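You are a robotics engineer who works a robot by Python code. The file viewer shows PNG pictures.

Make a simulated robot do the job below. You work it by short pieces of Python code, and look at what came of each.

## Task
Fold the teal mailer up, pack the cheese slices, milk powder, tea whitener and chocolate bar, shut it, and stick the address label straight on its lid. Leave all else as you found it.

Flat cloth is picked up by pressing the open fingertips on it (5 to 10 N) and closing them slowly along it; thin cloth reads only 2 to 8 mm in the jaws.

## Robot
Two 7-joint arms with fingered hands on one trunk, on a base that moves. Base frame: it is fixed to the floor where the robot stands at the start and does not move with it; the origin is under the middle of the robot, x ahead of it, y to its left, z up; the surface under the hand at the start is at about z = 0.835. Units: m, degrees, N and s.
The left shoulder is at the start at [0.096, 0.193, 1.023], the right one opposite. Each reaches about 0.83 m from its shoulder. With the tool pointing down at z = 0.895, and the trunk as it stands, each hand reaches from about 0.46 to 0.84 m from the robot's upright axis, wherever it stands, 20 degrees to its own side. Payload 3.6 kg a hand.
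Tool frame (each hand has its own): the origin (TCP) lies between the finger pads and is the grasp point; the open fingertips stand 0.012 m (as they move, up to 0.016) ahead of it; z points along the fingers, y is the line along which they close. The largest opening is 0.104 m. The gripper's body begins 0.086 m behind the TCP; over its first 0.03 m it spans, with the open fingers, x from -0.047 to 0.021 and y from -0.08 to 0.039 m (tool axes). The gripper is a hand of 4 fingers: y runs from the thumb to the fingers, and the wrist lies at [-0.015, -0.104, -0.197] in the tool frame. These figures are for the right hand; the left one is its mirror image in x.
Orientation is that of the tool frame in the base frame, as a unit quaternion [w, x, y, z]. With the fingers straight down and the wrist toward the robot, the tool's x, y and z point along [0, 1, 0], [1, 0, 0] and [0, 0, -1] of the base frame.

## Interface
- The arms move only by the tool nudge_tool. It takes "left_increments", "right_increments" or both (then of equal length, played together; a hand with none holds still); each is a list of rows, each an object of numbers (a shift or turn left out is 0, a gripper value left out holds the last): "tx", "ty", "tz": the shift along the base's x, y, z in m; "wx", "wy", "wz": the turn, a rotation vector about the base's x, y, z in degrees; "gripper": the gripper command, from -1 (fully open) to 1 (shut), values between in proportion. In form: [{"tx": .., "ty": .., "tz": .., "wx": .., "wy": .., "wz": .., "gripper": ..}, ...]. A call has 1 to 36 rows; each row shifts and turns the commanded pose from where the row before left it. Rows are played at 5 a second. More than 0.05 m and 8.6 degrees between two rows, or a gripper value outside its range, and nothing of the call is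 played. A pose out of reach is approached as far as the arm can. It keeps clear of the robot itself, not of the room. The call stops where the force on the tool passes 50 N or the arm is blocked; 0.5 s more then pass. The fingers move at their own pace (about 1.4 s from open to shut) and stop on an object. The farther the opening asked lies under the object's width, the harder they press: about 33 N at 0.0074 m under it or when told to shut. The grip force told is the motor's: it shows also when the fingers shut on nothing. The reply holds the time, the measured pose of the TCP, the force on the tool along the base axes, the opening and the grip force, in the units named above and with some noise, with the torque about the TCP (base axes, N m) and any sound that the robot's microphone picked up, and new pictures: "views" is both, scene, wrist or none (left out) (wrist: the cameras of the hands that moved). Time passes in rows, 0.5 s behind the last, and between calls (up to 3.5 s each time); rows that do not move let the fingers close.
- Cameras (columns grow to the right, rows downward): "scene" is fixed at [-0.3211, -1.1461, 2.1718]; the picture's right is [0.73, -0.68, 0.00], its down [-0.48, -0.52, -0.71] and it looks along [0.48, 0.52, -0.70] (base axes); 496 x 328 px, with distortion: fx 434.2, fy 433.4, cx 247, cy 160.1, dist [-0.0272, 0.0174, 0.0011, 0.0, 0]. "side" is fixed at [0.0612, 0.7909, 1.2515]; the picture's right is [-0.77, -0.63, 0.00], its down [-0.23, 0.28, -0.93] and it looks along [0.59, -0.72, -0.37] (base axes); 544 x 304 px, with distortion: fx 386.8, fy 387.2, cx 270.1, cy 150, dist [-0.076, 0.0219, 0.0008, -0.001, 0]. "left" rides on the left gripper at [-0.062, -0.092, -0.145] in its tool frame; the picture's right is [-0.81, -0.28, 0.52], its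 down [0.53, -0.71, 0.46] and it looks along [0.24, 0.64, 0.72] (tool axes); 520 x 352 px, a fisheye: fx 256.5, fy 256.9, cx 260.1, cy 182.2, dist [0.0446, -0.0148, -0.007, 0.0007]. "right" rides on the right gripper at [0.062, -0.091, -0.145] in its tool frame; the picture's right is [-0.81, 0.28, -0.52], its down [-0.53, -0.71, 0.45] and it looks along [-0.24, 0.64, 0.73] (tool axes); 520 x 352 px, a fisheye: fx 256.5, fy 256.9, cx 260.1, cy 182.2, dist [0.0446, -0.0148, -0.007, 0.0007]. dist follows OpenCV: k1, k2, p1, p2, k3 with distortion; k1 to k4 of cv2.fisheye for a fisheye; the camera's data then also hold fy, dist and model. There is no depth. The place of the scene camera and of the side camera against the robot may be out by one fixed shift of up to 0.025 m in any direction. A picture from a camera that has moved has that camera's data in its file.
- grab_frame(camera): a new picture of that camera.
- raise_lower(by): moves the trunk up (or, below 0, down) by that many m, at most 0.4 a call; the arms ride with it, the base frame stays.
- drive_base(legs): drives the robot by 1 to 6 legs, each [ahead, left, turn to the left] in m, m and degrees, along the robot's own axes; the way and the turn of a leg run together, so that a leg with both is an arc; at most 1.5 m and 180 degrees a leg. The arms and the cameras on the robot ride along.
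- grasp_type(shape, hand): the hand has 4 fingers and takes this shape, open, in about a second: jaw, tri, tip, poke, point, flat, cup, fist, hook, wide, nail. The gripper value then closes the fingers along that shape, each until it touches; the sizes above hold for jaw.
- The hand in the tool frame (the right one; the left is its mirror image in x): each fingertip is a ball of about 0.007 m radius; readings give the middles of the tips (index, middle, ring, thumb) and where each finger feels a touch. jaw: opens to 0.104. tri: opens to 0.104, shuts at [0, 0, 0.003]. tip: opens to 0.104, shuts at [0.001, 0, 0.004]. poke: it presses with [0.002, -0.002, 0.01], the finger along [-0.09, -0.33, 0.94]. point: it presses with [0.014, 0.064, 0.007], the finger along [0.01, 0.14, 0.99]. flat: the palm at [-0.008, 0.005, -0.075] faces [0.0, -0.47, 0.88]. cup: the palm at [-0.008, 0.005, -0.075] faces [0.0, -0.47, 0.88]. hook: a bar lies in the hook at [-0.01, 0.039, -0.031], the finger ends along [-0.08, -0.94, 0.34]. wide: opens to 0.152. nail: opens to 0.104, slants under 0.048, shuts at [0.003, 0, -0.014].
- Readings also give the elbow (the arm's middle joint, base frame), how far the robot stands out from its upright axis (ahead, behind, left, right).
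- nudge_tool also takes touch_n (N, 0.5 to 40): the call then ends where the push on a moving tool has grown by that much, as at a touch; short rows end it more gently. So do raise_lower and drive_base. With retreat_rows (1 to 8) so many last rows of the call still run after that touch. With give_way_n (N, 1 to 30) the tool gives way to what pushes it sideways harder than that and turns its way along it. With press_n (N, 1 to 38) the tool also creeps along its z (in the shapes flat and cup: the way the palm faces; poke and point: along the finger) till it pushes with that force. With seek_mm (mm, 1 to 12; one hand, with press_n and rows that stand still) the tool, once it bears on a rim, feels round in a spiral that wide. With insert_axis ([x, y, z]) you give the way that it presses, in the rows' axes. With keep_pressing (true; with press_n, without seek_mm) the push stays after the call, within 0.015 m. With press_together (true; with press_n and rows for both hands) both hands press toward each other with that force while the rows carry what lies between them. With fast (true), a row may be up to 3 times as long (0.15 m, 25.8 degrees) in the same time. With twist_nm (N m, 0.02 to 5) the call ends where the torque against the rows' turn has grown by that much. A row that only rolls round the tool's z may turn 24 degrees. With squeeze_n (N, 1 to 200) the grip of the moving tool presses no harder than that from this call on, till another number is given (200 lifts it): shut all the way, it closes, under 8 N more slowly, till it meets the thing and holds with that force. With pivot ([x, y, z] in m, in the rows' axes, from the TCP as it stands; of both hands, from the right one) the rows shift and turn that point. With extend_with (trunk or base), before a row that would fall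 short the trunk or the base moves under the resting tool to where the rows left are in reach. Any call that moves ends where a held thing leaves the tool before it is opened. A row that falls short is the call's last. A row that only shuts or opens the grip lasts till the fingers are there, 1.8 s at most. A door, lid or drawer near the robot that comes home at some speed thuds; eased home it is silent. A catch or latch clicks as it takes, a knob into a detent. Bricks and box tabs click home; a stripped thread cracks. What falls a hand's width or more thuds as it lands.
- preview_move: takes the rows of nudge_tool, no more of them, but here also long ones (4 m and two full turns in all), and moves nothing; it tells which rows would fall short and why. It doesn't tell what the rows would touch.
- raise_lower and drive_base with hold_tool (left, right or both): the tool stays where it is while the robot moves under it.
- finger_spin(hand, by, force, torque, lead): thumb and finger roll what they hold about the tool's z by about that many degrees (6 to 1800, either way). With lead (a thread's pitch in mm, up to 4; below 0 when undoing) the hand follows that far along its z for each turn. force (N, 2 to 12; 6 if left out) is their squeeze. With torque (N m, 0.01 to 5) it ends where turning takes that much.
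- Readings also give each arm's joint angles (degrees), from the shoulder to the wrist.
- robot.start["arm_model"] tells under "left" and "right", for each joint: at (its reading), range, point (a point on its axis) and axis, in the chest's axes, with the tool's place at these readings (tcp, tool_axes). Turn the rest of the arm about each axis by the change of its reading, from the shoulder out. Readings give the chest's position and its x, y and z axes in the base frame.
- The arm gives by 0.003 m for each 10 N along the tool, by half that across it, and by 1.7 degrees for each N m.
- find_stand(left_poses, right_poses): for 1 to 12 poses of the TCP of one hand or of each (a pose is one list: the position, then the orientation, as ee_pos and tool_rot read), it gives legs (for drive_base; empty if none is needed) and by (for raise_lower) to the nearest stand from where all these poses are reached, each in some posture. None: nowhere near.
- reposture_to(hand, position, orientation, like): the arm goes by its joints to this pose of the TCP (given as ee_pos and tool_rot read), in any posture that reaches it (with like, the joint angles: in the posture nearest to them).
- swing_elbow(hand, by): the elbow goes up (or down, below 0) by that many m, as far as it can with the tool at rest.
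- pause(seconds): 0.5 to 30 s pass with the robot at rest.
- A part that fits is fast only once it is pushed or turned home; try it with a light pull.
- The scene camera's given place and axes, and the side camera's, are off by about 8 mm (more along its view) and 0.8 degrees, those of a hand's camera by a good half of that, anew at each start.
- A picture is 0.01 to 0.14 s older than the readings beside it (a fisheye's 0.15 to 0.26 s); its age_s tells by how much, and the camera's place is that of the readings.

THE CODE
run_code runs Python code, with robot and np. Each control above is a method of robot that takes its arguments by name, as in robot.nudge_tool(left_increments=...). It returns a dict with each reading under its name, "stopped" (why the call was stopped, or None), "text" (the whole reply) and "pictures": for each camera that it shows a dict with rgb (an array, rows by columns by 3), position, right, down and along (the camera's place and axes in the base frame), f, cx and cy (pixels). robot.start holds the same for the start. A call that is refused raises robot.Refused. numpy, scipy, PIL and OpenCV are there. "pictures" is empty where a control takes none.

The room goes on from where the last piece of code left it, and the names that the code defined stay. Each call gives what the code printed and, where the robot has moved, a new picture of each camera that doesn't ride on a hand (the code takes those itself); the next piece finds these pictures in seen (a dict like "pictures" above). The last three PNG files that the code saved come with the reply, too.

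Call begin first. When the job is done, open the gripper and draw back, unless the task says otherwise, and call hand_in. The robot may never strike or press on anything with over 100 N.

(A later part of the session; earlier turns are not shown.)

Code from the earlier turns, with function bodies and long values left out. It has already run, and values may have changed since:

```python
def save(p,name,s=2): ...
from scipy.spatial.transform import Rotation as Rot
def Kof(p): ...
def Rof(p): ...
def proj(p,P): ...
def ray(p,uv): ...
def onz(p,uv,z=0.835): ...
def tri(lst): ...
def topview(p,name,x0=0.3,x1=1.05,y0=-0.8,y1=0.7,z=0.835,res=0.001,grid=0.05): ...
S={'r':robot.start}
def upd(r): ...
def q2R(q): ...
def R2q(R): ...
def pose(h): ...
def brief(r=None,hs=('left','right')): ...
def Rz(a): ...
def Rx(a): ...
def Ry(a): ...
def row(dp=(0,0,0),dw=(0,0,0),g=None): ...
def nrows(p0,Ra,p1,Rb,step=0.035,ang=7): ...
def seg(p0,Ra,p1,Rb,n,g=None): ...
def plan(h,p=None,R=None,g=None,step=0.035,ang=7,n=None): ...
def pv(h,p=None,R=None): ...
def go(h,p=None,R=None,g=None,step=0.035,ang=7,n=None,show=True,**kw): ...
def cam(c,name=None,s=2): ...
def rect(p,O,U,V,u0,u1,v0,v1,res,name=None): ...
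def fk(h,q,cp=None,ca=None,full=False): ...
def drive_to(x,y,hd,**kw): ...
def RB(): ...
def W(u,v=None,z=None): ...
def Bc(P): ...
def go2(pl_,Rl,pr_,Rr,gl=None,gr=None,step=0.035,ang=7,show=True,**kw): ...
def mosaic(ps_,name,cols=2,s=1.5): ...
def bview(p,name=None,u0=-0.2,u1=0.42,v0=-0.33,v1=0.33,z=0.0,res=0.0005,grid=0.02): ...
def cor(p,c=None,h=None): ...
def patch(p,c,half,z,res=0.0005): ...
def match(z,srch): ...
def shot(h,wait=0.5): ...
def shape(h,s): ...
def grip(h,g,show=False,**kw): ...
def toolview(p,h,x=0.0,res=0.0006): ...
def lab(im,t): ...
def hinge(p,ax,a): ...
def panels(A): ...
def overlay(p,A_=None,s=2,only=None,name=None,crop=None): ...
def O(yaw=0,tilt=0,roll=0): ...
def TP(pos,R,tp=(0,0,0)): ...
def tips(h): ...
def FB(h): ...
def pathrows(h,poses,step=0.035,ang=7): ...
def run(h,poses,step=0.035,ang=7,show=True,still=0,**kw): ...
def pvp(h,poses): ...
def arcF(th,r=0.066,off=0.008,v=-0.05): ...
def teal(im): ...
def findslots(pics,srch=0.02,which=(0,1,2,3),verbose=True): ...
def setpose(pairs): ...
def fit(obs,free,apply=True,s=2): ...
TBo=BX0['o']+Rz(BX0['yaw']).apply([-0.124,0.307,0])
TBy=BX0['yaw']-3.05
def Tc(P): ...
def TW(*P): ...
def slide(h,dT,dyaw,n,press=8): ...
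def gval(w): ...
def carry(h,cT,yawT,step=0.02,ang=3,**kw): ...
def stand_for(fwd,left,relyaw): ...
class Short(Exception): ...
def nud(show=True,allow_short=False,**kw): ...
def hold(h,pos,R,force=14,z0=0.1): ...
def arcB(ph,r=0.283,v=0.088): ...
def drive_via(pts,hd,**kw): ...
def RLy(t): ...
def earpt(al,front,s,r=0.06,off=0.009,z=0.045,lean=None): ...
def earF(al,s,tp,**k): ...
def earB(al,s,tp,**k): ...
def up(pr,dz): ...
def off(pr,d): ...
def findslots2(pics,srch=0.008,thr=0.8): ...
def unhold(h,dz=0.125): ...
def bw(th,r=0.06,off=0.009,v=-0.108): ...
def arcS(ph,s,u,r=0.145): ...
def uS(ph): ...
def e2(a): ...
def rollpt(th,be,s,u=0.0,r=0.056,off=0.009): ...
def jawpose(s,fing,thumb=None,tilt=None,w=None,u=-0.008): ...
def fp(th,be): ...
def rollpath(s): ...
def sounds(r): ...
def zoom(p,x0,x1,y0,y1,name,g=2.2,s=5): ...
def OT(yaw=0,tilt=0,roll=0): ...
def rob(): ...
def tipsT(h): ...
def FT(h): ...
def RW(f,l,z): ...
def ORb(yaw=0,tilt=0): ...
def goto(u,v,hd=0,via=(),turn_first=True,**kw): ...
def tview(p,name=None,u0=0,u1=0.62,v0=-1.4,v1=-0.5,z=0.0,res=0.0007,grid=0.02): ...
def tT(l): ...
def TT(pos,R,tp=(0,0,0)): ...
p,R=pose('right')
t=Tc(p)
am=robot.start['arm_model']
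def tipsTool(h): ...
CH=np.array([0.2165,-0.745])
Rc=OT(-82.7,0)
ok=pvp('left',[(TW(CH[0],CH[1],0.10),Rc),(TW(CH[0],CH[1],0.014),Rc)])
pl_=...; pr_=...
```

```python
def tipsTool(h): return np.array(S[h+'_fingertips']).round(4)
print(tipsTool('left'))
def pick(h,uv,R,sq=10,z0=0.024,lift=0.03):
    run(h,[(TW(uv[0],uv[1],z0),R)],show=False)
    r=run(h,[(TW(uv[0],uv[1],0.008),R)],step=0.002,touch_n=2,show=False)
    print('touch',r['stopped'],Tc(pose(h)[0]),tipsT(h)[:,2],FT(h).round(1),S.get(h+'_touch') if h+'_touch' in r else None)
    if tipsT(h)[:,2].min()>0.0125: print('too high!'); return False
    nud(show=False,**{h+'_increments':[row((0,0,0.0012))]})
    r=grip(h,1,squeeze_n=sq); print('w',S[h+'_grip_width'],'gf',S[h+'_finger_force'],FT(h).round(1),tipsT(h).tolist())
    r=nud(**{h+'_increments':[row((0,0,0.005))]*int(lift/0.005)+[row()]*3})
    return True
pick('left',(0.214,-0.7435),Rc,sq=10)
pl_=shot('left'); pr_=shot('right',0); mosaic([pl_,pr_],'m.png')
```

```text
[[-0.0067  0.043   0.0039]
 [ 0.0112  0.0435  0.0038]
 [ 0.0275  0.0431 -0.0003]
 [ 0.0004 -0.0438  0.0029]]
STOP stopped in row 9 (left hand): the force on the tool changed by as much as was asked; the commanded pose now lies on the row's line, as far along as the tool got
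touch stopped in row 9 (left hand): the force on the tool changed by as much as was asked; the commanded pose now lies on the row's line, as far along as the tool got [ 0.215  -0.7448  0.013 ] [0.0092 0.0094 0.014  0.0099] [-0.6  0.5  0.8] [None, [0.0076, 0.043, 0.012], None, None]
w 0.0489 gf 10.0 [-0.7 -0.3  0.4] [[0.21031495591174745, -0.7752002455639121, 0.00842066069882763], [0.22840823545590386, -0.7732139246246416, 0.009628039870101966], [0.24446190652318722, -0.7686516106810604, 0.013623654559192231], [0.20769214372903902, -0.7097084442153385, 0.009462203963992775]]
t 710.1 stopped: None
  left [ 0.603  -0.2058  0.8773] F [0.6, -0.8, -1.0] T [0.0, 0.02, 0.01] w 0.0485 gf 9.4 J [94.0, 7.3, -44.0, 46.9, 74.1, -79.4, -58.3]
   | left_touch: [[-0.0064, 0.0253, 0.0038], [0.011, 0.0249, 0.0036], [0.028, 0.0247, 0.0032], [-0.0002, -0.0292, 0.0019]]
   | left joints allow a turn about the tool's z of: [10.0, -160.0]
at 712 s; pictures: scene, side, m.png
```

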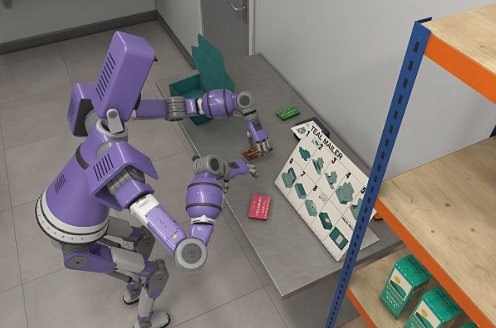

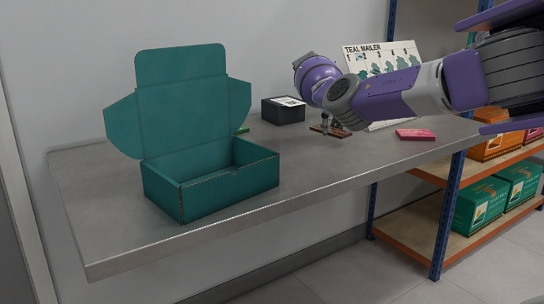

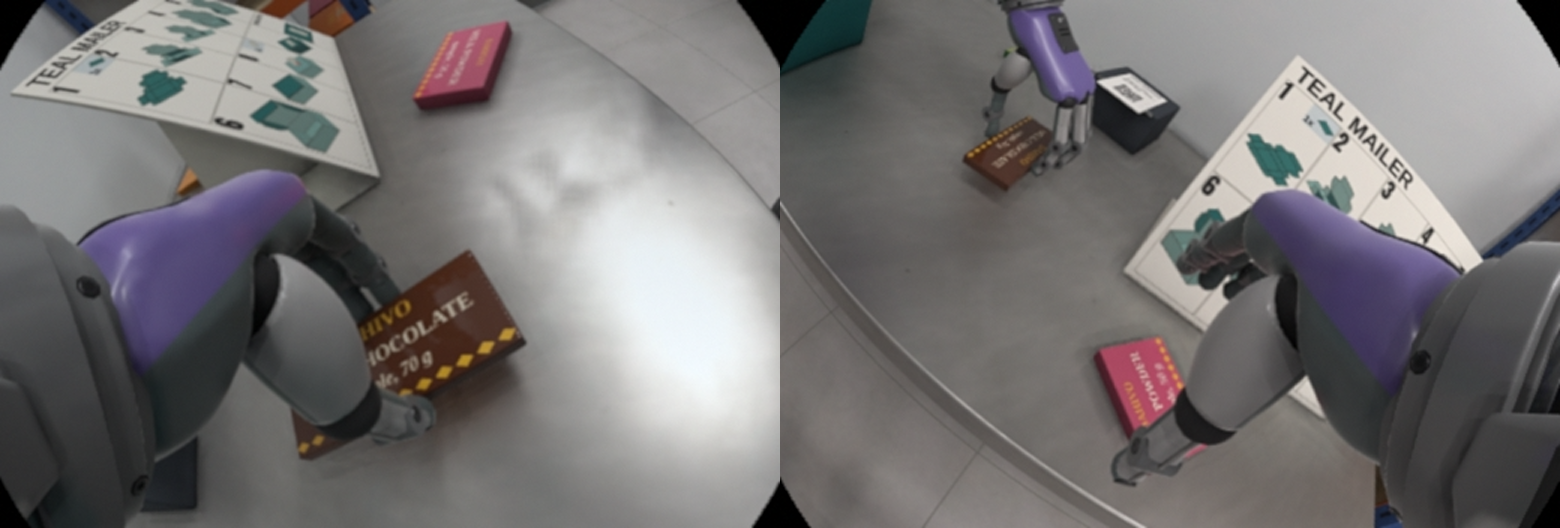

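```python
Rp=OT(-5,0)
ps=[(TW(0.17,-0.70,0.04),OT(-60,0)),(TW(0.085,-0.59,0.04),Rp),(TW(0.085,-0.59,0.02),Rp)]
if pvp('left',ps):
    run('left',ps,step=0.02,ang=5)
    r=run('left',[(TW(0.085,-0.59,0.008),Rp)],step=0.002,touch_n=2)
    print(Tc(pose('left')[0]))
    grip('left',gval(0.072))
    run('left',[(TW(0.085,-0.59,0.12),Rp)])
pl_=shot('left'); pr_=shot('right',0); mosaic([pl_,pr_],'m.png')
```

```text
left every row is in reach
t 717.6 stopped: None
  left [ 0.5256 -0.0208  0.8547] F [0.4, -0.6, -0.7] T [0.01, 0.0, 0.0] w 0.0489 gf 10.3 J [57.4, 39.2, -35.1, 121.1, 27.7, -87.1, 40.5]
   | left_touch: [[-0.0067, 0.0261, 0.0043], [0.011, 0.0246, 0.004], [0.026, 0.0252, 0.0043], [0.0, -0.0289, 0.0033]]
   | left joints allow a turn about the tool's z of: [220.0, -40.0]
  tips [[-0.0496, -0.2942, 0.0163], [-0.0462, -0.2774, 0.0164], [-0.0456, -0.2618, 0.0201], [-0.1128, -0.2733, 0.016]] FB [ 0.5 -0.5 -0.7]
STOP stopped in row 7 (left hand): the force on the tool changed by as much as was asked; the commanded pose now lies on the row's line, as far along as the tool got
t 719.6 stopped: stopped in row 7 (left hand): the force on the tool changed by as much as was asked; the commanded pose now lies on the row's line, as far along as the tool got
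  left [ 0.526  -0.0222  0.8478] F [-0.2, 0.6, 0.1] T [0.05, -0.04, 0.01] w 0.0489 gf 10.1 J [56.6, 38.9, -35.6, 120.8, 26.3, -86.4, 40.9]
   | left_touch: [[-0.0059, 0.0259, 0.0038], [0.0102, 0.0253, 0.0042], [0.0282, 0.0244, 0.0032], [-0.0001, -0.0295, 0.0024]]
   | left joints allow a turn about the tool's z of: [220.0, -40.0]
   | stopped in row 7 (left hand): the force on the tool changed by as much as was asked; the commanded pose now lies on the row's line, as far along as the tool got
  tips [[-0.05, -0.2946, 0.0095], [-0.0468, -0.2792, 0.0089], [-0.0441, -0.2618, 0.0138], [-0.1123, -0.2749, 0.0089]] FB [-0.3  0.6  0.1]
[ 0.0862 -0.5904  0.0132]
t 722.8 stopped: None
  left [ 0.5237 -0.0208  0.9546] F [-0.1, 0.1, 0.0] T [-0.01, -0.01, 0.0] w 0.0723 gf 0.0 J [69.7, 37.0, -30.0, 125.5, 37.6, -103.2, 41.0]
   | left joints allow a turn about the tool's z of: [220.0, -110.0]
  tips [[-0.0409, -0.2974, 0.1156], [-0.0363, -0.2807, 0.1158], [-0.0329, -0.2637, 0.119], [-0.124, -0.2723, 0.1168]] FB [-0.1  0.1  0. ]
at 724 s; pictures: scene, side, m.png
```

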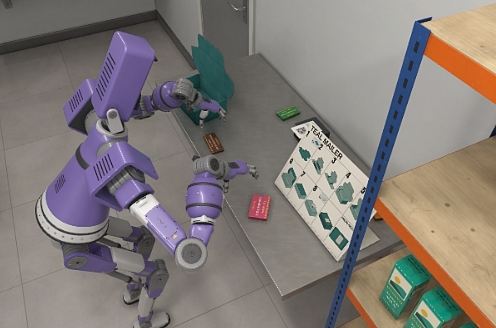

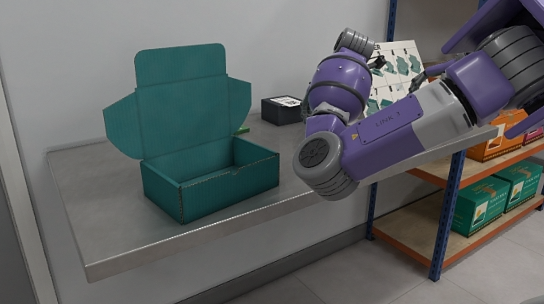

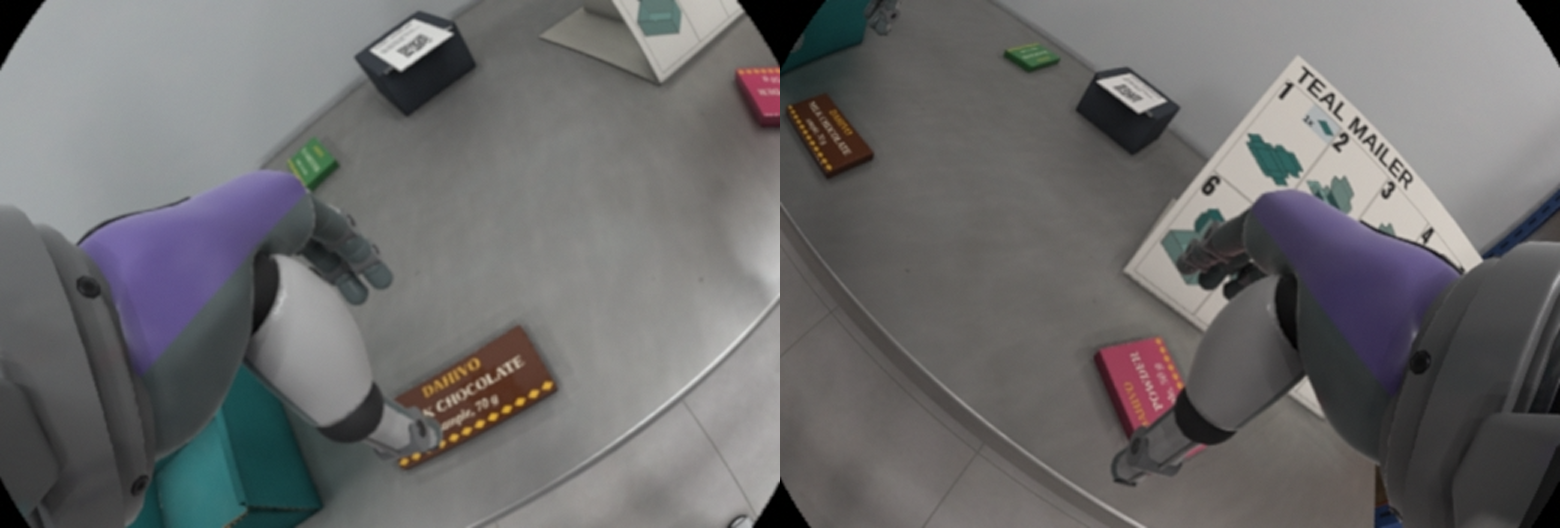

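```python
zoom(pl_,225,325,0,85,'a.png',g=1.0,s=9)
zoom(pr_,190,280,35,110,'b.png',g=1.0,s=9)
PLa,PRa=pl_,pr_
```

```text
at 724 s; pictures: a.png, b.png
```

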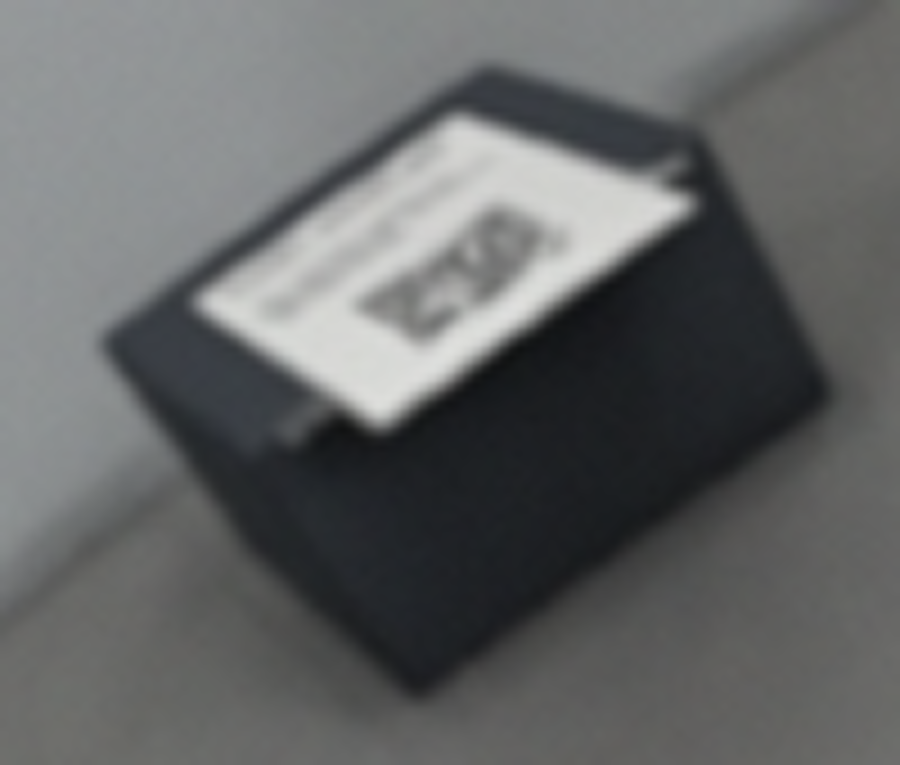

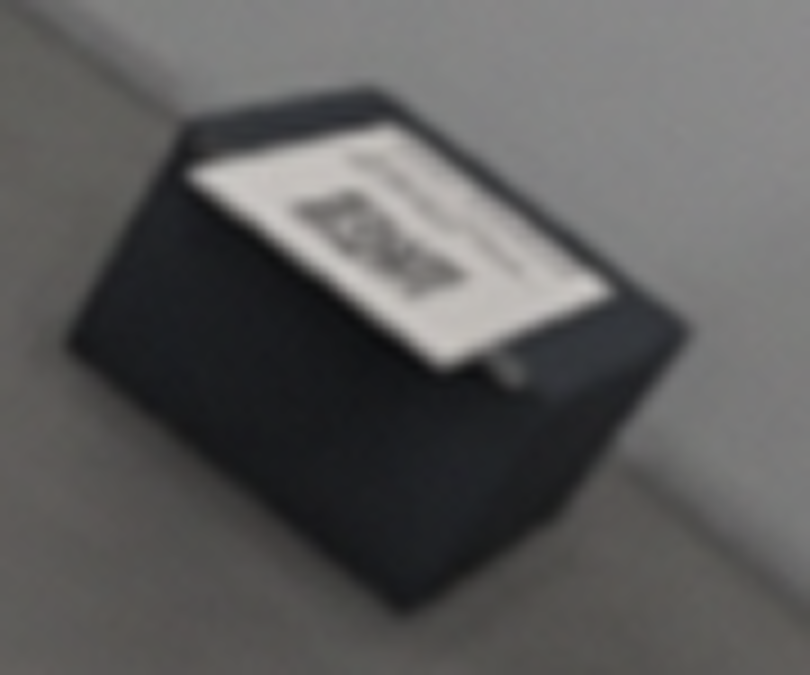

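```python
def zp(x0,y0,s): return lambda x,y:(x0+(x+0.5)/s-0.5,y0+(y+0.5)/s-0.5)
a=zp(225,0,9); b=zp(190,35,9)
pts={'lab FL':(a(378,432),b(183,172)),'lab FR':(a(703,205),b(443,370)),'lab BR':(a(458,110),b(618,293)),'lab BL':(a(188,300),b(392,123)),
 'base FL':(a(418,700),b(68,347)),'base FR':(a(833,395),b(402,618)),'top BL':(a(100,345),b(372,85)),'top BR':(a(487,63),b(695,328)),'top FL':(a(243,452),b(188,122))}
for k,(x,y) in pts.items():
    X,e=tri([(PLa,x),(PRa,y)]); print(k,Tc(X),e)
```

```text
lab FL [ 0.3978 -0.7127  0.0716] [array([-0.4, -0.7]), array([-0.5,  0.5])]
lab FR [ 0.398  -0.7912  0.0716] [array([-0.4, -0.7]), array([-0.5,  0.5])]
lab BR [ 0.5156 -0.7916  0.0733] [array([-0.3, -0.4]), array([-0.3,  0.3])]
lab BL [ 0.5129 -0.7128  0.074 ] [array([-0.2, -0.2]), array([-0.1,  0.2])]
base FL [ 0.4341 -0.694  -0.0025] [array([-0.5, -0.8]), array([-0.6,  0.5])]
base FR [ 0.4313 -0.8102 -0.001 ] [array([-0.1, -0.2]), array([-0.1,  0.1])]
top BL [ 0.5396 -0.6928  0.0698] [array([-0.4, -0.5]), array([-0.4,  0.4])]
top BR [ 0.5388 -0.8107  0.0714] [array([-0.3, -0.5]), array([-0.3,  0.4])]
top FL [ 0.4327 -0.6934  0.0693] [array([-0.2, -0.4]), array([-0.2,  0.3])]
at 724 s; pictures: none, as the robot has not moved
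```

```python
LAB=dict(u0=0.398,u1=0.514,v0=-0.7914,v1=-0.7127,z=0.072)
def Rcard(phi,yaw=3.4,lean=29.3):
    l=np.radians(lean); y=np.array([np.cos(l),0,-np.sin(l)]); dn=np.array([-np.sin(l),0,-np.cos(l)])
    z=np.cos(np.radians(phi))*np.array([0,-1,0])+np.sin(np.radians(phi))*dn
    return Rz(TBy+yaw)*Rot.from_matrix(np.c_[np.cross(y,z),y,z])
def arm(h):
    P,T,pts,ax=fk(h,S[h+'_joint angles'],full=True); return dict(sh=Tc(pts[1]).round(3),el=Tc(pts[3]).round(3),wr=Tc(pts[5]).round(3))
print(arm('left'),arm('right'))
run('right',[(TW(0.0,-0.98,0.20),OT(15,25))],show=False)
run('left',[(TW(0.085,-0.59,0.17),OT(-20,0))],show=False)
goto(-0.34,-0.86,0)
print(arm('left'),arm('right'),Tc(pose('left')[0]),Tc(pose('right')[0]))
Rk=Rcard(40)
z=Rk.apply([0,0,1])
PK=TW(0.2865,-0.93,0.15)
pvp('left',[(PK-0.12*z,Rk),(PK,Rk),(TW(0.26,-0.69,0.15),Rk)])
```

```text
{'sh': array([-0.347, -0.556,  0.325]), 'el': array([-0.159, -0.379,  0.147]), 'wr': array([-0.02 , -0.565,  0.318])} {'sh': array([-0.345, -0.941,  0.325]), 'el': array([-0.244, -1.217,  0.216]), 'wr': array([-0.095, -0.989,  0.315])}
t 726.8 stopped: None
  right [ 0.3664 -0.3576  0.9869] F [-0.1, -0.7, -0.5] T [0.02, 0.01, -0.02] w 0.0959 gf 0.1 J [57.4, 70.1, -23.4, 143.8, 46.6, -74.4, 50.2]
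   | right hand out of reach, approached as far as the arm can: row 1 (row 1: joint 4 at its end (1 is at the shoulder); short by 0.01 m and 2.0 degrees)
   | right joints allow a turn about the tool's z of: [0.0, -230.0]
Traceback (most recent call last):
  File "code85", line 9, in <module>
    run('right',[(TW(0.0,-0.98,0.20),OT(15,25))],show=False)
    ~~~^^^^^^^^^^^^^^^^^^^^^^^^^^^^^^^^^^^^^^^^^^^^^^^^^^^^^
  File "code17", line 46, in run
    r=nud(show=False,**{h+'_increments':rows[:36]},**kw); rows=rows[36:]
  File "code31", line 7, in nud
    if bad and not allow_short: raise Short()
                                ^^^^^^^^^^^^^
Short
at 727 s; pictures: scene, side
```

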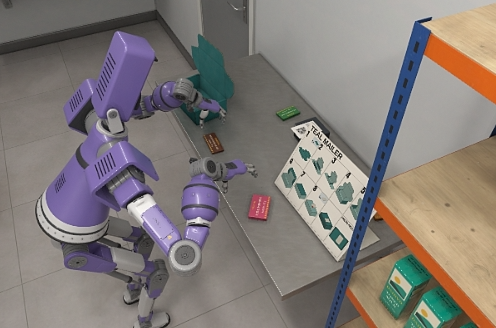

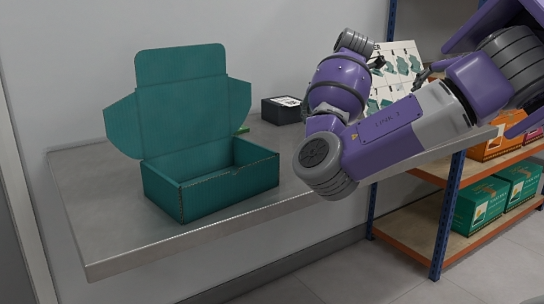

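```python
run('left',[(TW(0.085,-0.59,0.16),OT(-20,0))],show=False)
goto(-0.33,-0.85,0)
print(arm('left'),arm('right'),Tc(pose('left')[0]),Tc(pose('right')[0]))
Rk=Rcard(40)
z=Rk.apply([0,0,1])
PK=TW(0.2865,-0.93,0.15)
pvp('left',[(PK-0.12*z,Rk),(PK,Rk),(TW(0.26,-0.69,0.15),Rk)])
print(Tc(PK-0.12*z))
```

```text
[0.0546, -0.1473, -16.8] None box coords [-0.5242 -0.4813  0.0004]
rob [-0.3283 -0.8475  0.15  ] [0.577, 0.26, 0.452, 0.556]
{'sh': array([-0.262, -0.657,  0.325]), 'el': array([-0.063, -0.472,  0.168]), 'wr': array([ 0.075, -0.643,  0.357])} {'sh': array([-0.26 , -1.042,  0.325]), 'el': array([-0.18 , -1.332,  0.235]), 'wr': array([-0.025, -1.103,  0.321])} [ 0.1701 -0.6919  0.159 ] [ 0.1163 -1.0594  0.151 ]
left every row is in reach
[ 0.3187 -0.836   0.2173]
at 732 s; pictures: scene, side
```

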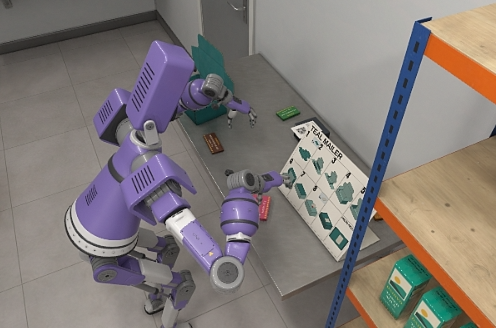

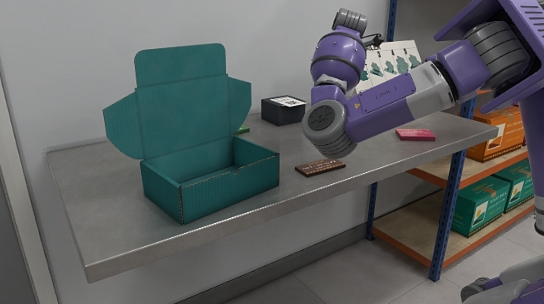

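```python
run('left',[(TW(0.2865,-0.83,0.17),Rk,gval(0.06))])
print(arm('left'))
pl_=shot('left'); pr_=shot('right',0); save(pl_,'a.png'); save(pr_,'b.png')
```

```text
t 737.4 stopped: None
  left [ 0.6475 -0.3096  1.0062] F [-0.2, -0.1, -0.5] T [0.03, -0.02, 0.02] w 0.0597 gf 0.2 J [83.7, 11.7, -18.9, 77.9, 55.3, -93.2, 61.5]
   | left joints allow a turn about the tool's z of: [90.0, -70.0]
  tips [[0.1193, -0.5572, 0.1548], [0.1139, -0.545, 0.1434], [0.1108, -0.5323, 0.1335], [0.0528, -0.5474, 0.1889]] FB [-0.2 -0.1 -0.5]
{'sh': array([-0.262, -0.657,  0.325]), 'el': array([ 0.006, -0.602,  0.171]), 'wr': array([ 0.242, -0.671,  0.323])}
at 739 s; pictures: scene, side, a.png, b.png
```

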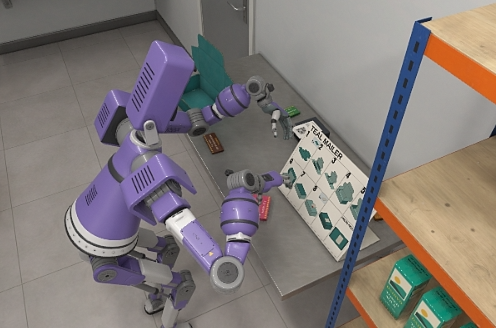

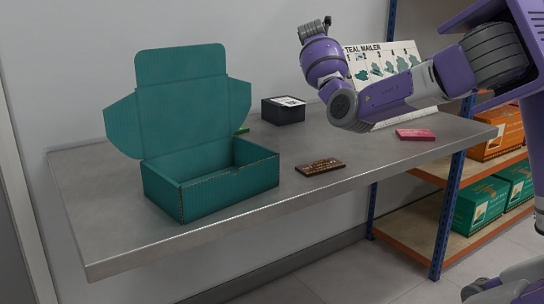

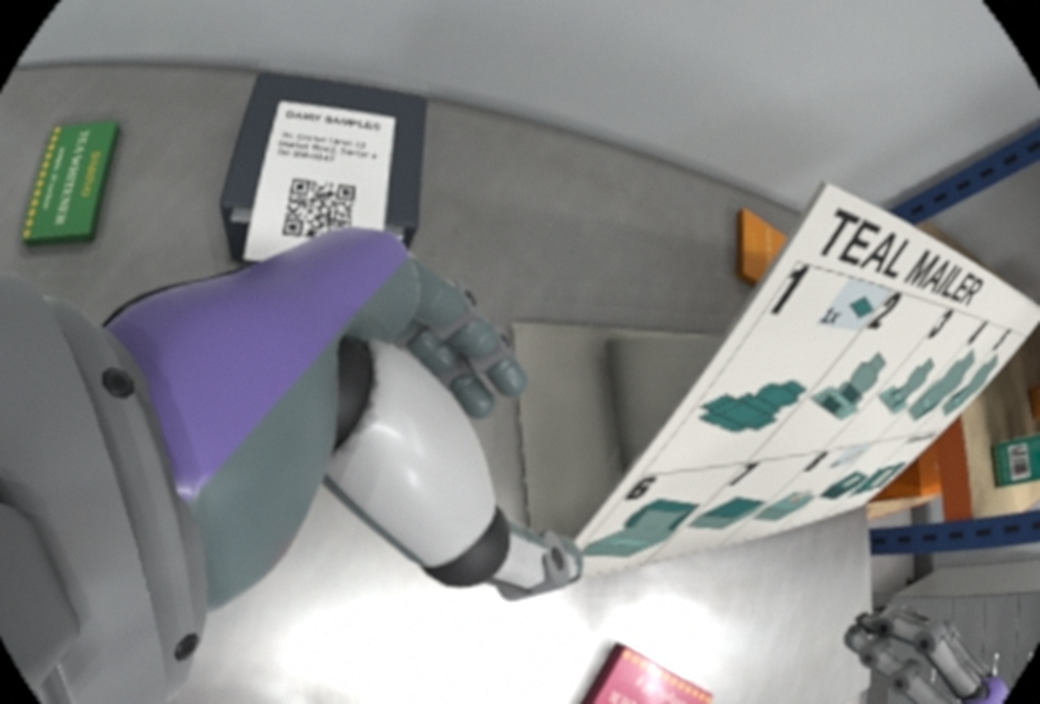

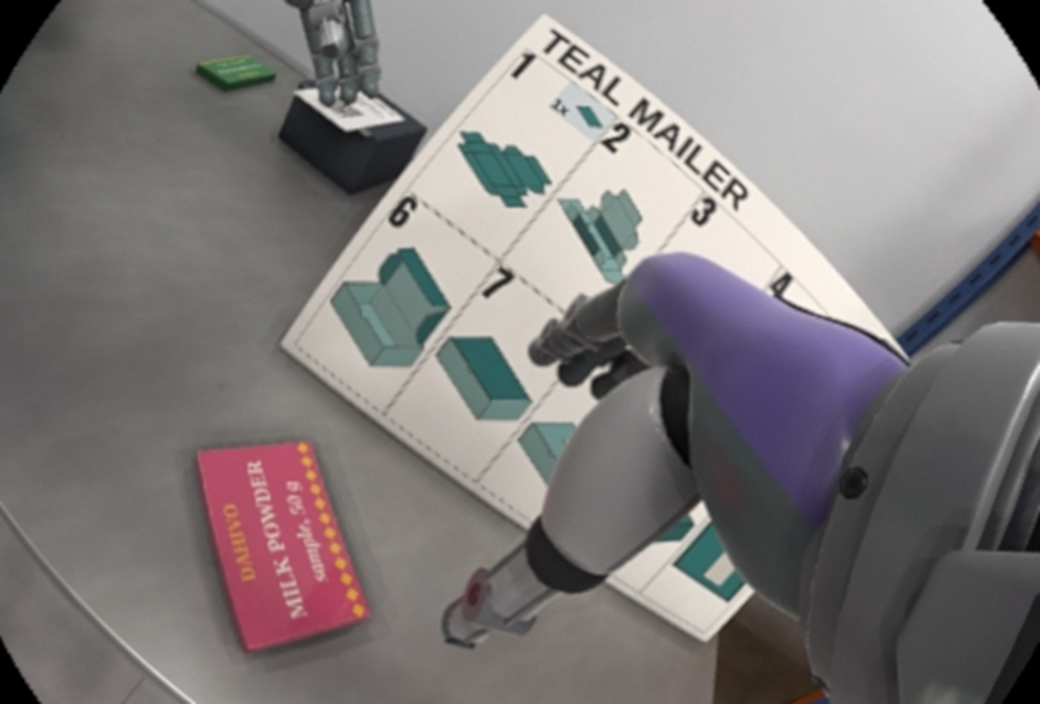

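```python
def h2(x,y): return ((x+0.5)/2-0.5,(y+0.5)/2-0.5)
def oT(p,xy,z=0.002): return Tc(onz(p,[h2(*xy)],TBo[2]+z)[0]).round(4)
X,e=tri([(pl_,h2(826,183)),(pr_,h2(545,14))]); print('TL',Tc(X),e)
print('BL',oT(pr_,(281,345),0.005),'BR',oT(pr_,(705,641),0.005),'base BL',oT(pl_,(514,324),0.004),'sup',oT(pl_,(612,339),0.004),'base far',oT(pl_,(720,336),0.004))
print('pink',[oT(pr_,q,0.016) for q in[(197,451),(309,441),(370,618),(246,651)]])
print('green',[oT(pl_,q,0.014) for q in[(54,125),(119,121),(92,236),(23,239)]])
print('cheese',[oT(pl_,q,0.002) for q in[(738,210),(738,277)]])
CARD_REF=(pl_,pr_)
print(tipsT('right'))
```

```text
TL [ 0.3626 -0.9052  0.2634] [array([-1.7,  0.9]), array([ 0.8, -0.4])]
BL [ 0.2094 -0.9133  0.005 ] BR [ 0.2305 -1.3285  0.005 ] base BL [ 0.4027 -0.9031  0.004 ] sup [ 0.3996 -0.9899  0.004 ] base far [ 0.4161 -1.117   0.004 ]
pink [array([ 0.1022, -0.937 ,  0.016 ]), array([ 0.1571, -0.9777,  0.016 ]), array([ 0.091 , -1.0657,  0.016 ]), array([ 0.0364, -1.0239,  0.016 ])]
green [array([ 0.5308, -0.5168,  0.014 ]), array([ 0.535 , -0.5779,  0.014 ]), array([ 0.4344, -0.5907,  0.014 ]), array([ 0.4298, -0.531 ,  0.014 ])]
cheese [array([ 0.578 , -1.1875,  0.002 ]), array([ 0.4876, -1.162 ,  0.002 ])]
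[[ 0.1729 -1.0425  0.1625]
 [ 0.176  -1.0584  0.1596]
 [ 0.1776 -1.0746  0.1634]
 [ 0.0603 -1.0703  0.1372]]
at 739 s; pictures: none, as the robot has not moved
```

```python
Rk=Rcard(40,3.0,30.3)
PKt=np.array([0.2985,-0.937,0.149])
run('left',[(TW(0.2965,-0.88,0.155),Rk)],step=0.02,show=False)
r=run('left',[(TW(PKt),Rk)],step=0.005,touch_n=2)
r=grip('left',gval(0.02),squeeze_n=12,show=True)
r=grip('left',1,show=True)
r=nud(left_increments=[row()]*4); print(FT('left'))
pl_=shot('left',0); pr_=shot('right',0); mosaic([pl_,pr_],'m.png')
```

```text
t 744.7 stopped: None
  left [ 0.6287 -0.4152  0.9829] F [-0.4, -0.1, -0.4] T [0.01, 0.02, 0.01] w 0.0597 gf 0.1 J [88.8, 3.4, -31.9, 66.9, 54.3, -81.3, 66.9]
   | left joints allow a turn about the tool's z of: [80.0, -40.0]
  tips [[0.1172, -0.6648, 0.1311], [0.1118, -0.6526, 0.1197], [0.1086, -0.6399, 0.1098], [0.0512, -0.6543, 0.1661]] FB [-0.4 -0.2 -0.4]
t 746.3 stopped: None
  left [ 0.6289 -0.4149  0.983 ] F [-0.6, -0.9, -0.8] T [0.02, -0.04, 0.01] w 0.0198 gf 0.0 J [88.8, 3.4, -31.8, 67.0, 54.3, -81.3, 66.9]
   | left joints allow a turn about the tool's z of: [80.0, -40.0]
t 748.1 stopped: None
  left [ 0.6287 -0.415   0.9828] F [0.6, 0.6, 0.1] T [0.03, -0.01, -0.01] w 0.0004 gf 12.2 J [89.1, 3.3, -31.9, 66.5, 54.4, -81.6, 66.9]
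   | left_touch: [[-0.006, 0.0009, 0.0042], [0.0108, 0.0009, 0.0032], [0.028, 0.0009, 0.0003], [0.0002, -0.0026, 0.0019]]
   | left joints allow a turn about the tool's z of: [80.0, -40.0]
t 749.1 stopped: None
  left [ 0.6288 -0.4149  0.9828] F [0.1, -1.3, 0.3] T [-0.04, -0.04, -0.02] w 0.0003 gf 12.1 J [89.1, 3.3, -31.9, 66.5, 54.4, -81.6, 66.9]
   | left_touch: [[-0.0055, 0.0014, 0.0045], [0.0109, 0.0018, 0.0034], [0.0287, 0.0002, -0.0005], [0.0004, -0.0016, 0.0011]]
   | left joints allow a turn about the tool's z of: [80.0, -40.0]
[ 0.4747 -1.2144  0.3   ]
at 750 s; pictures: scene, side, m.png
```

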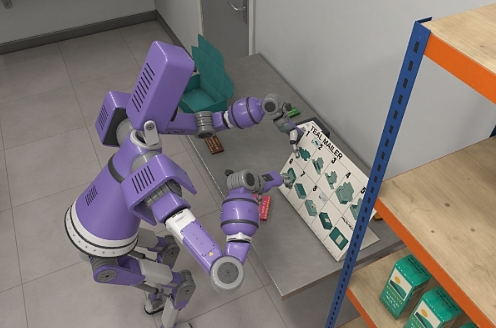

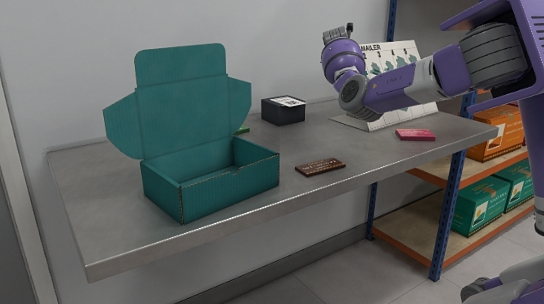

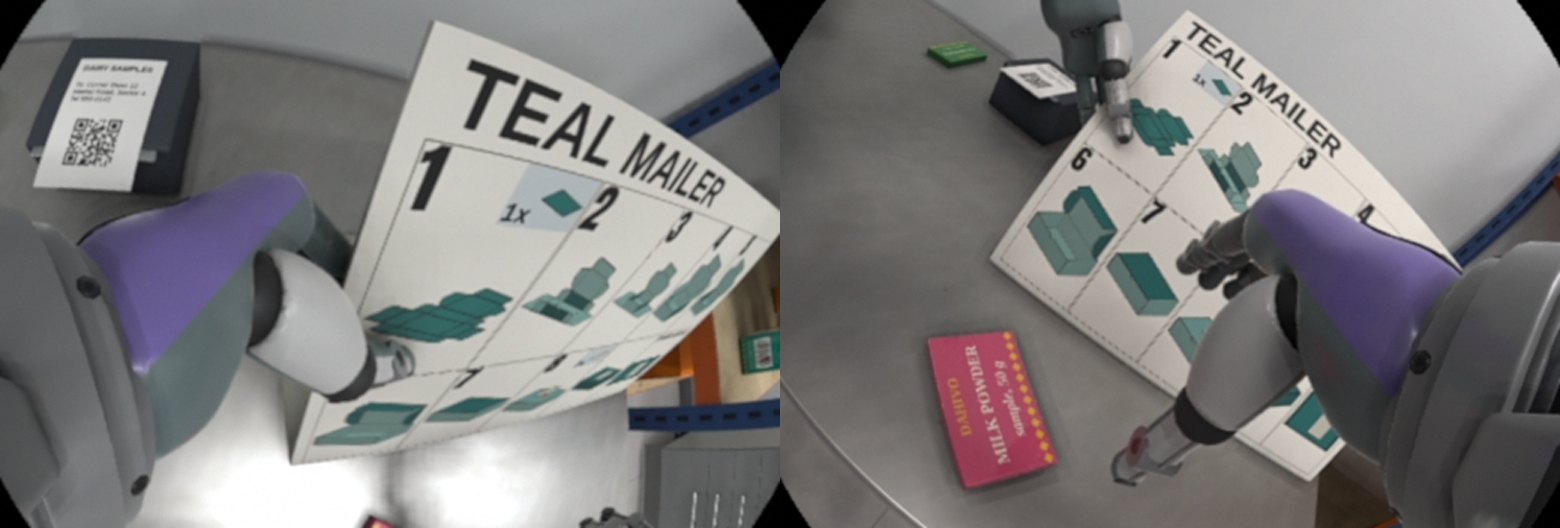

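```python
r=run('left',[(TW(PKt+[-0.02,0.08,0]),Rk)],step=0.008,touch_n=8); print(FT('left'))
pl_=shot('left'); pr_=shot('right',0); mosaic([pl_,pr_],'m.png')
```

```text
t 755.5 stopped: None
  left [ 0.6326 -0.3354  0.984 ] F [-0.4, -0.3, 0.1] T [0.02, -0.06, 0.01] w 0.0006 gf 11.7 J [83.9, 15.0, -29.4, 78.6, 61.3, -85.4, 66.5]
   | left_touch: [[-0.0069, 0.0012, 0.0044], [0.0099, 0.0006, 0.0036], [0.0272, 0.0006, 0.0004], [-0.0012, -0.002, 0.0021]]
   | left joints allow a turn about the tool's z of: [100.0, -70.0]
  tips [[0.0815, -0.584, 0.1494], [0.0754, -0.5717, 0.1376], [0.0716, -0.5579, 0.1286], [0.0687, -0.5772, 0.1537]] FB [-0.3 -0.4  0.1]
[-0.2952 -0.4036  0.1   ]
at 757 s; pictures: scene, side, m.png
```

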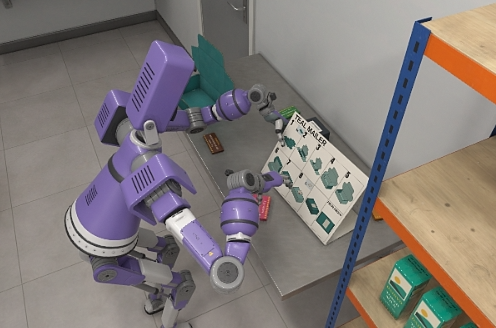

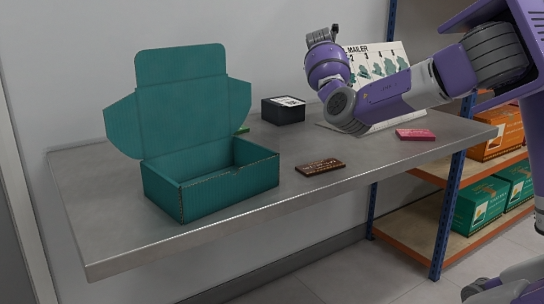

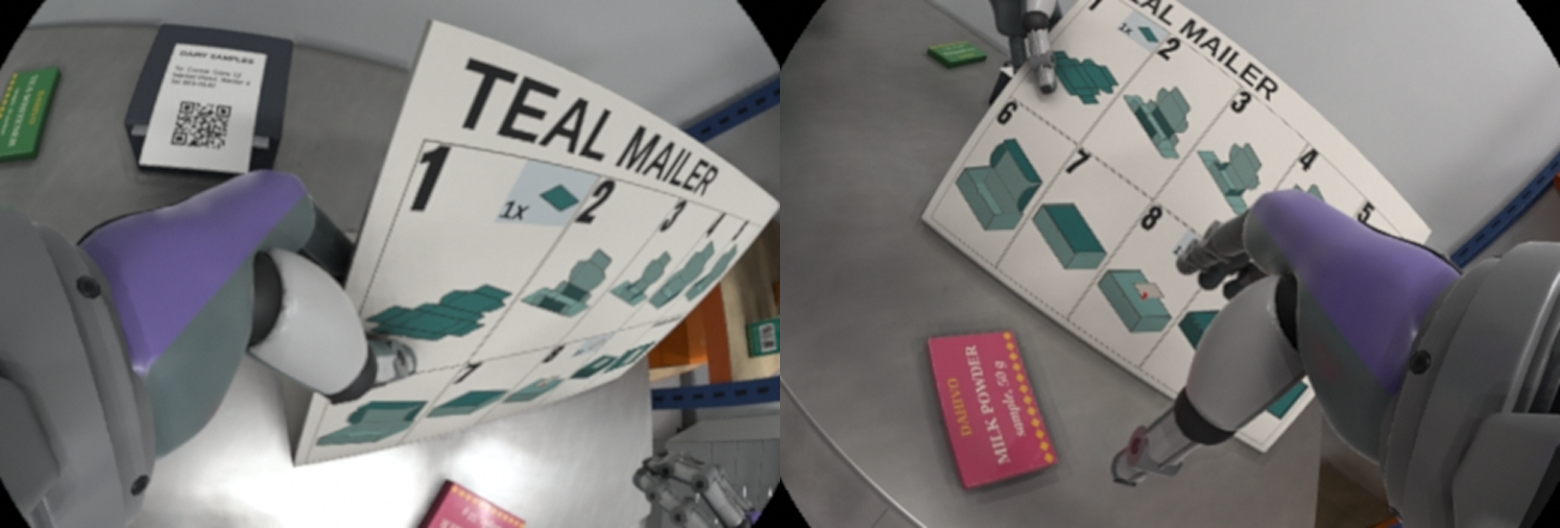

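```python
def o15(p,xy,z=0.002,off=0): return Tc(onz(p,[((xy[0]-off+0.5)/1.5-0.5,(xy[1]+0.5)/1.5-0.5)],TBo[2]+z)[0]).round(4)
print(o15(pr_,(922,218),0.005,780),o15(pr_,(1263,453),0.005,780))
r=run('left',[(TW(PKt+[-0.045,0.15,0]),Rk)],step=0.008,touch_n=6); print(FT('left'),arm('left'))
pl_=shot('left'); pr_=shot('right',0); mosaic([pl_,pr_],'m.png')
tview(pr_,'a.png',0.1,0.45,-1.3,-0.65,z=0.005,res=0.0007)
```

```text
[ 0.1891 -0.8379  0.005 ] [ 0.2268 -1.2516  0.005 ]
t 762.3 stopped: None
  left [ 0.6283 -0.2595  0.9842] F [-0.6, -0.4, -0.2] T [-0.03, -0.06, 0.01] w 0.0 gf 11.7 J [78.5, 24.2, -23.9, 87.6, 66.5, -89.4, 64.6]
   | left_touch: [[-0.0066, 0.0016, 0.0046], [0.0108, 0.0002, 0.0032], [0.0267, -0.0013, 0.0006], [-0.0013, -0.0018, 0.0042]]
   | left joints allow a turn about the tool's z of: [110.0, -80.0]
  tips [[0.0652, -0.5097, 0.1496], [0.0595, -0.4967, 0.1372], [0.0557, -0.483, 0.1296], [0.0524, -0.5038, 0.1524]] FB [-0.5 -0.5 -0.2]
[-0.4573 -0.5575 -0.2   ] {'sh': array([-0.262, -0.658,  0.324]), 'el': array([-0.024, -0.54 ,  0.157]), 'wr': array([ 0.211, -0.628,  0.301])}
at 764 s; pictures: scene, side, m.png, a.png
```

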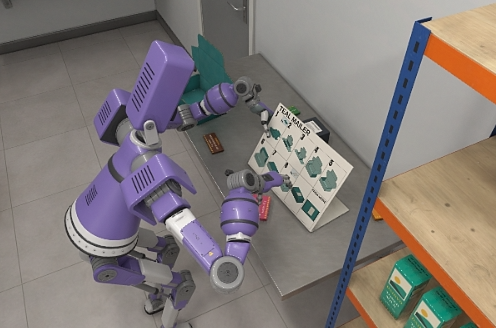

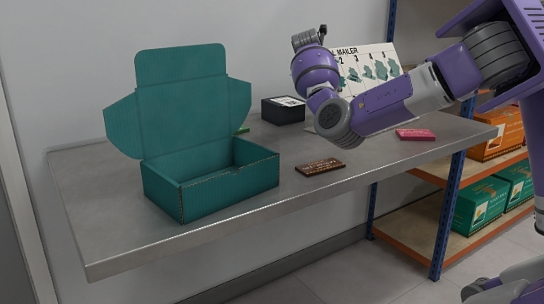

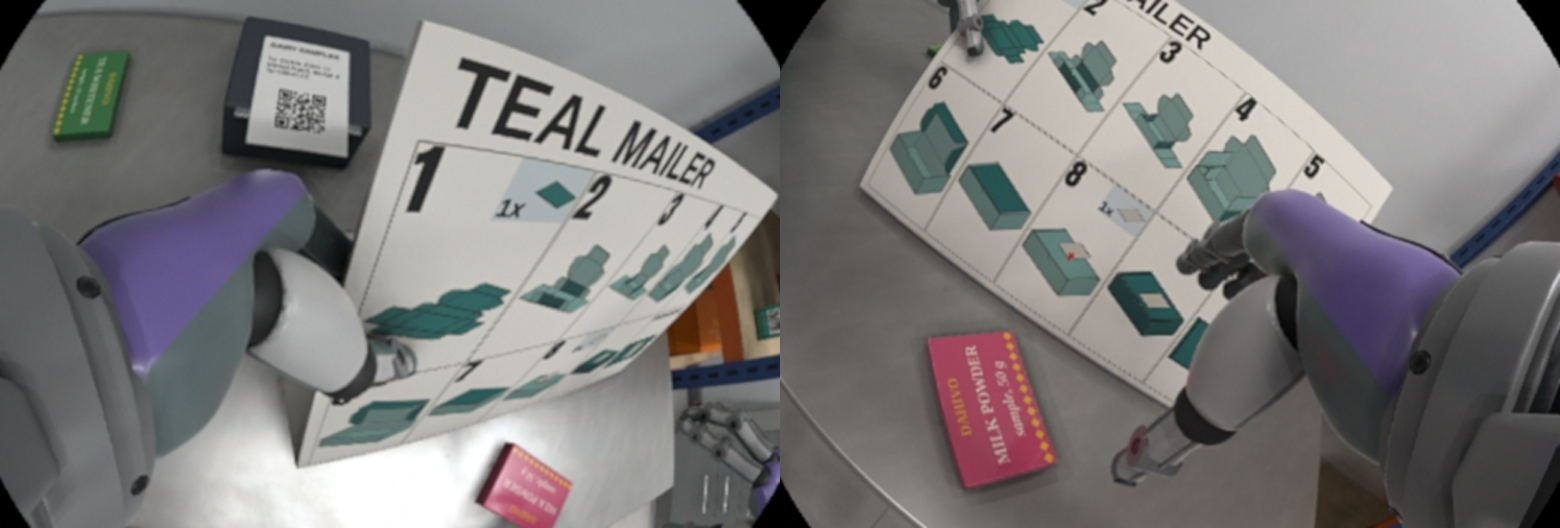

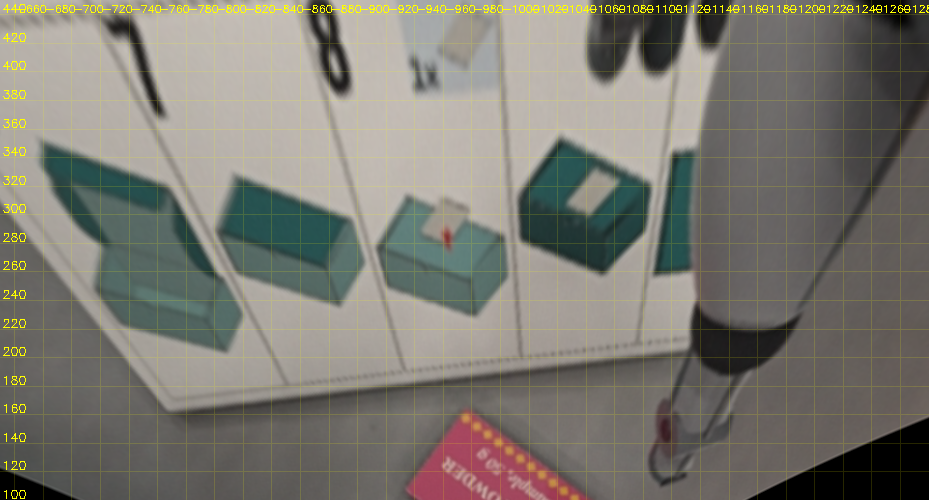

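```python
r=run('left',[(TW(PKt+[-0.052,0.24,0]),Rk)],step=0.008,touch_n=4); print(FT('left'),arm('left'))
pl_=shot('left'); pr_=shot('right',0); mosaic([pl_,pr_],'m.png')
tview(pr_,'a.png',0.1,0.45,-1.3,-0.65,z=0.005,res=0.0007)
```

```text
t 769.6 stopped: None
  left [ 0.6487 -0.1685  0.9855] F [-0.8, -0.1, -0.4] T [-0.09, 0.0, 0.01] w 0.0 gf 11.7 J [76.4, 32.7, -17.6, 84.7, 73.3, -92.6, 55.6]
   | left_touch: [[-0.0058, 0.001, 0.004], [0.0101, 0.0012, 0.0041], [0.0281, 0.0001, -0.0009], [-0.0003, -0.0019, 0.0028]]
   | left joints allow a turn about the tool's z of: [100.0, -80.0]
  tips [[0.0717, -0.415, 0.1494], [0.0672, -0.4041, 0.1391], [0.0609, -0.3894, 0.1302], [0.0583, -0.4102, 0.1531]] FB [-0.8 -0.2 -0.4]
[-0.7361 -0.3289 -0.4   ] {'sh': array([-0.262, -0.658,  0.324]), 'el': array([-0.046, -0.496,  0.164]), 'wr': array([ 0.206, -0.537,  0.301])}
at 771 s; pictures: scene, side, m.png, a.png
```

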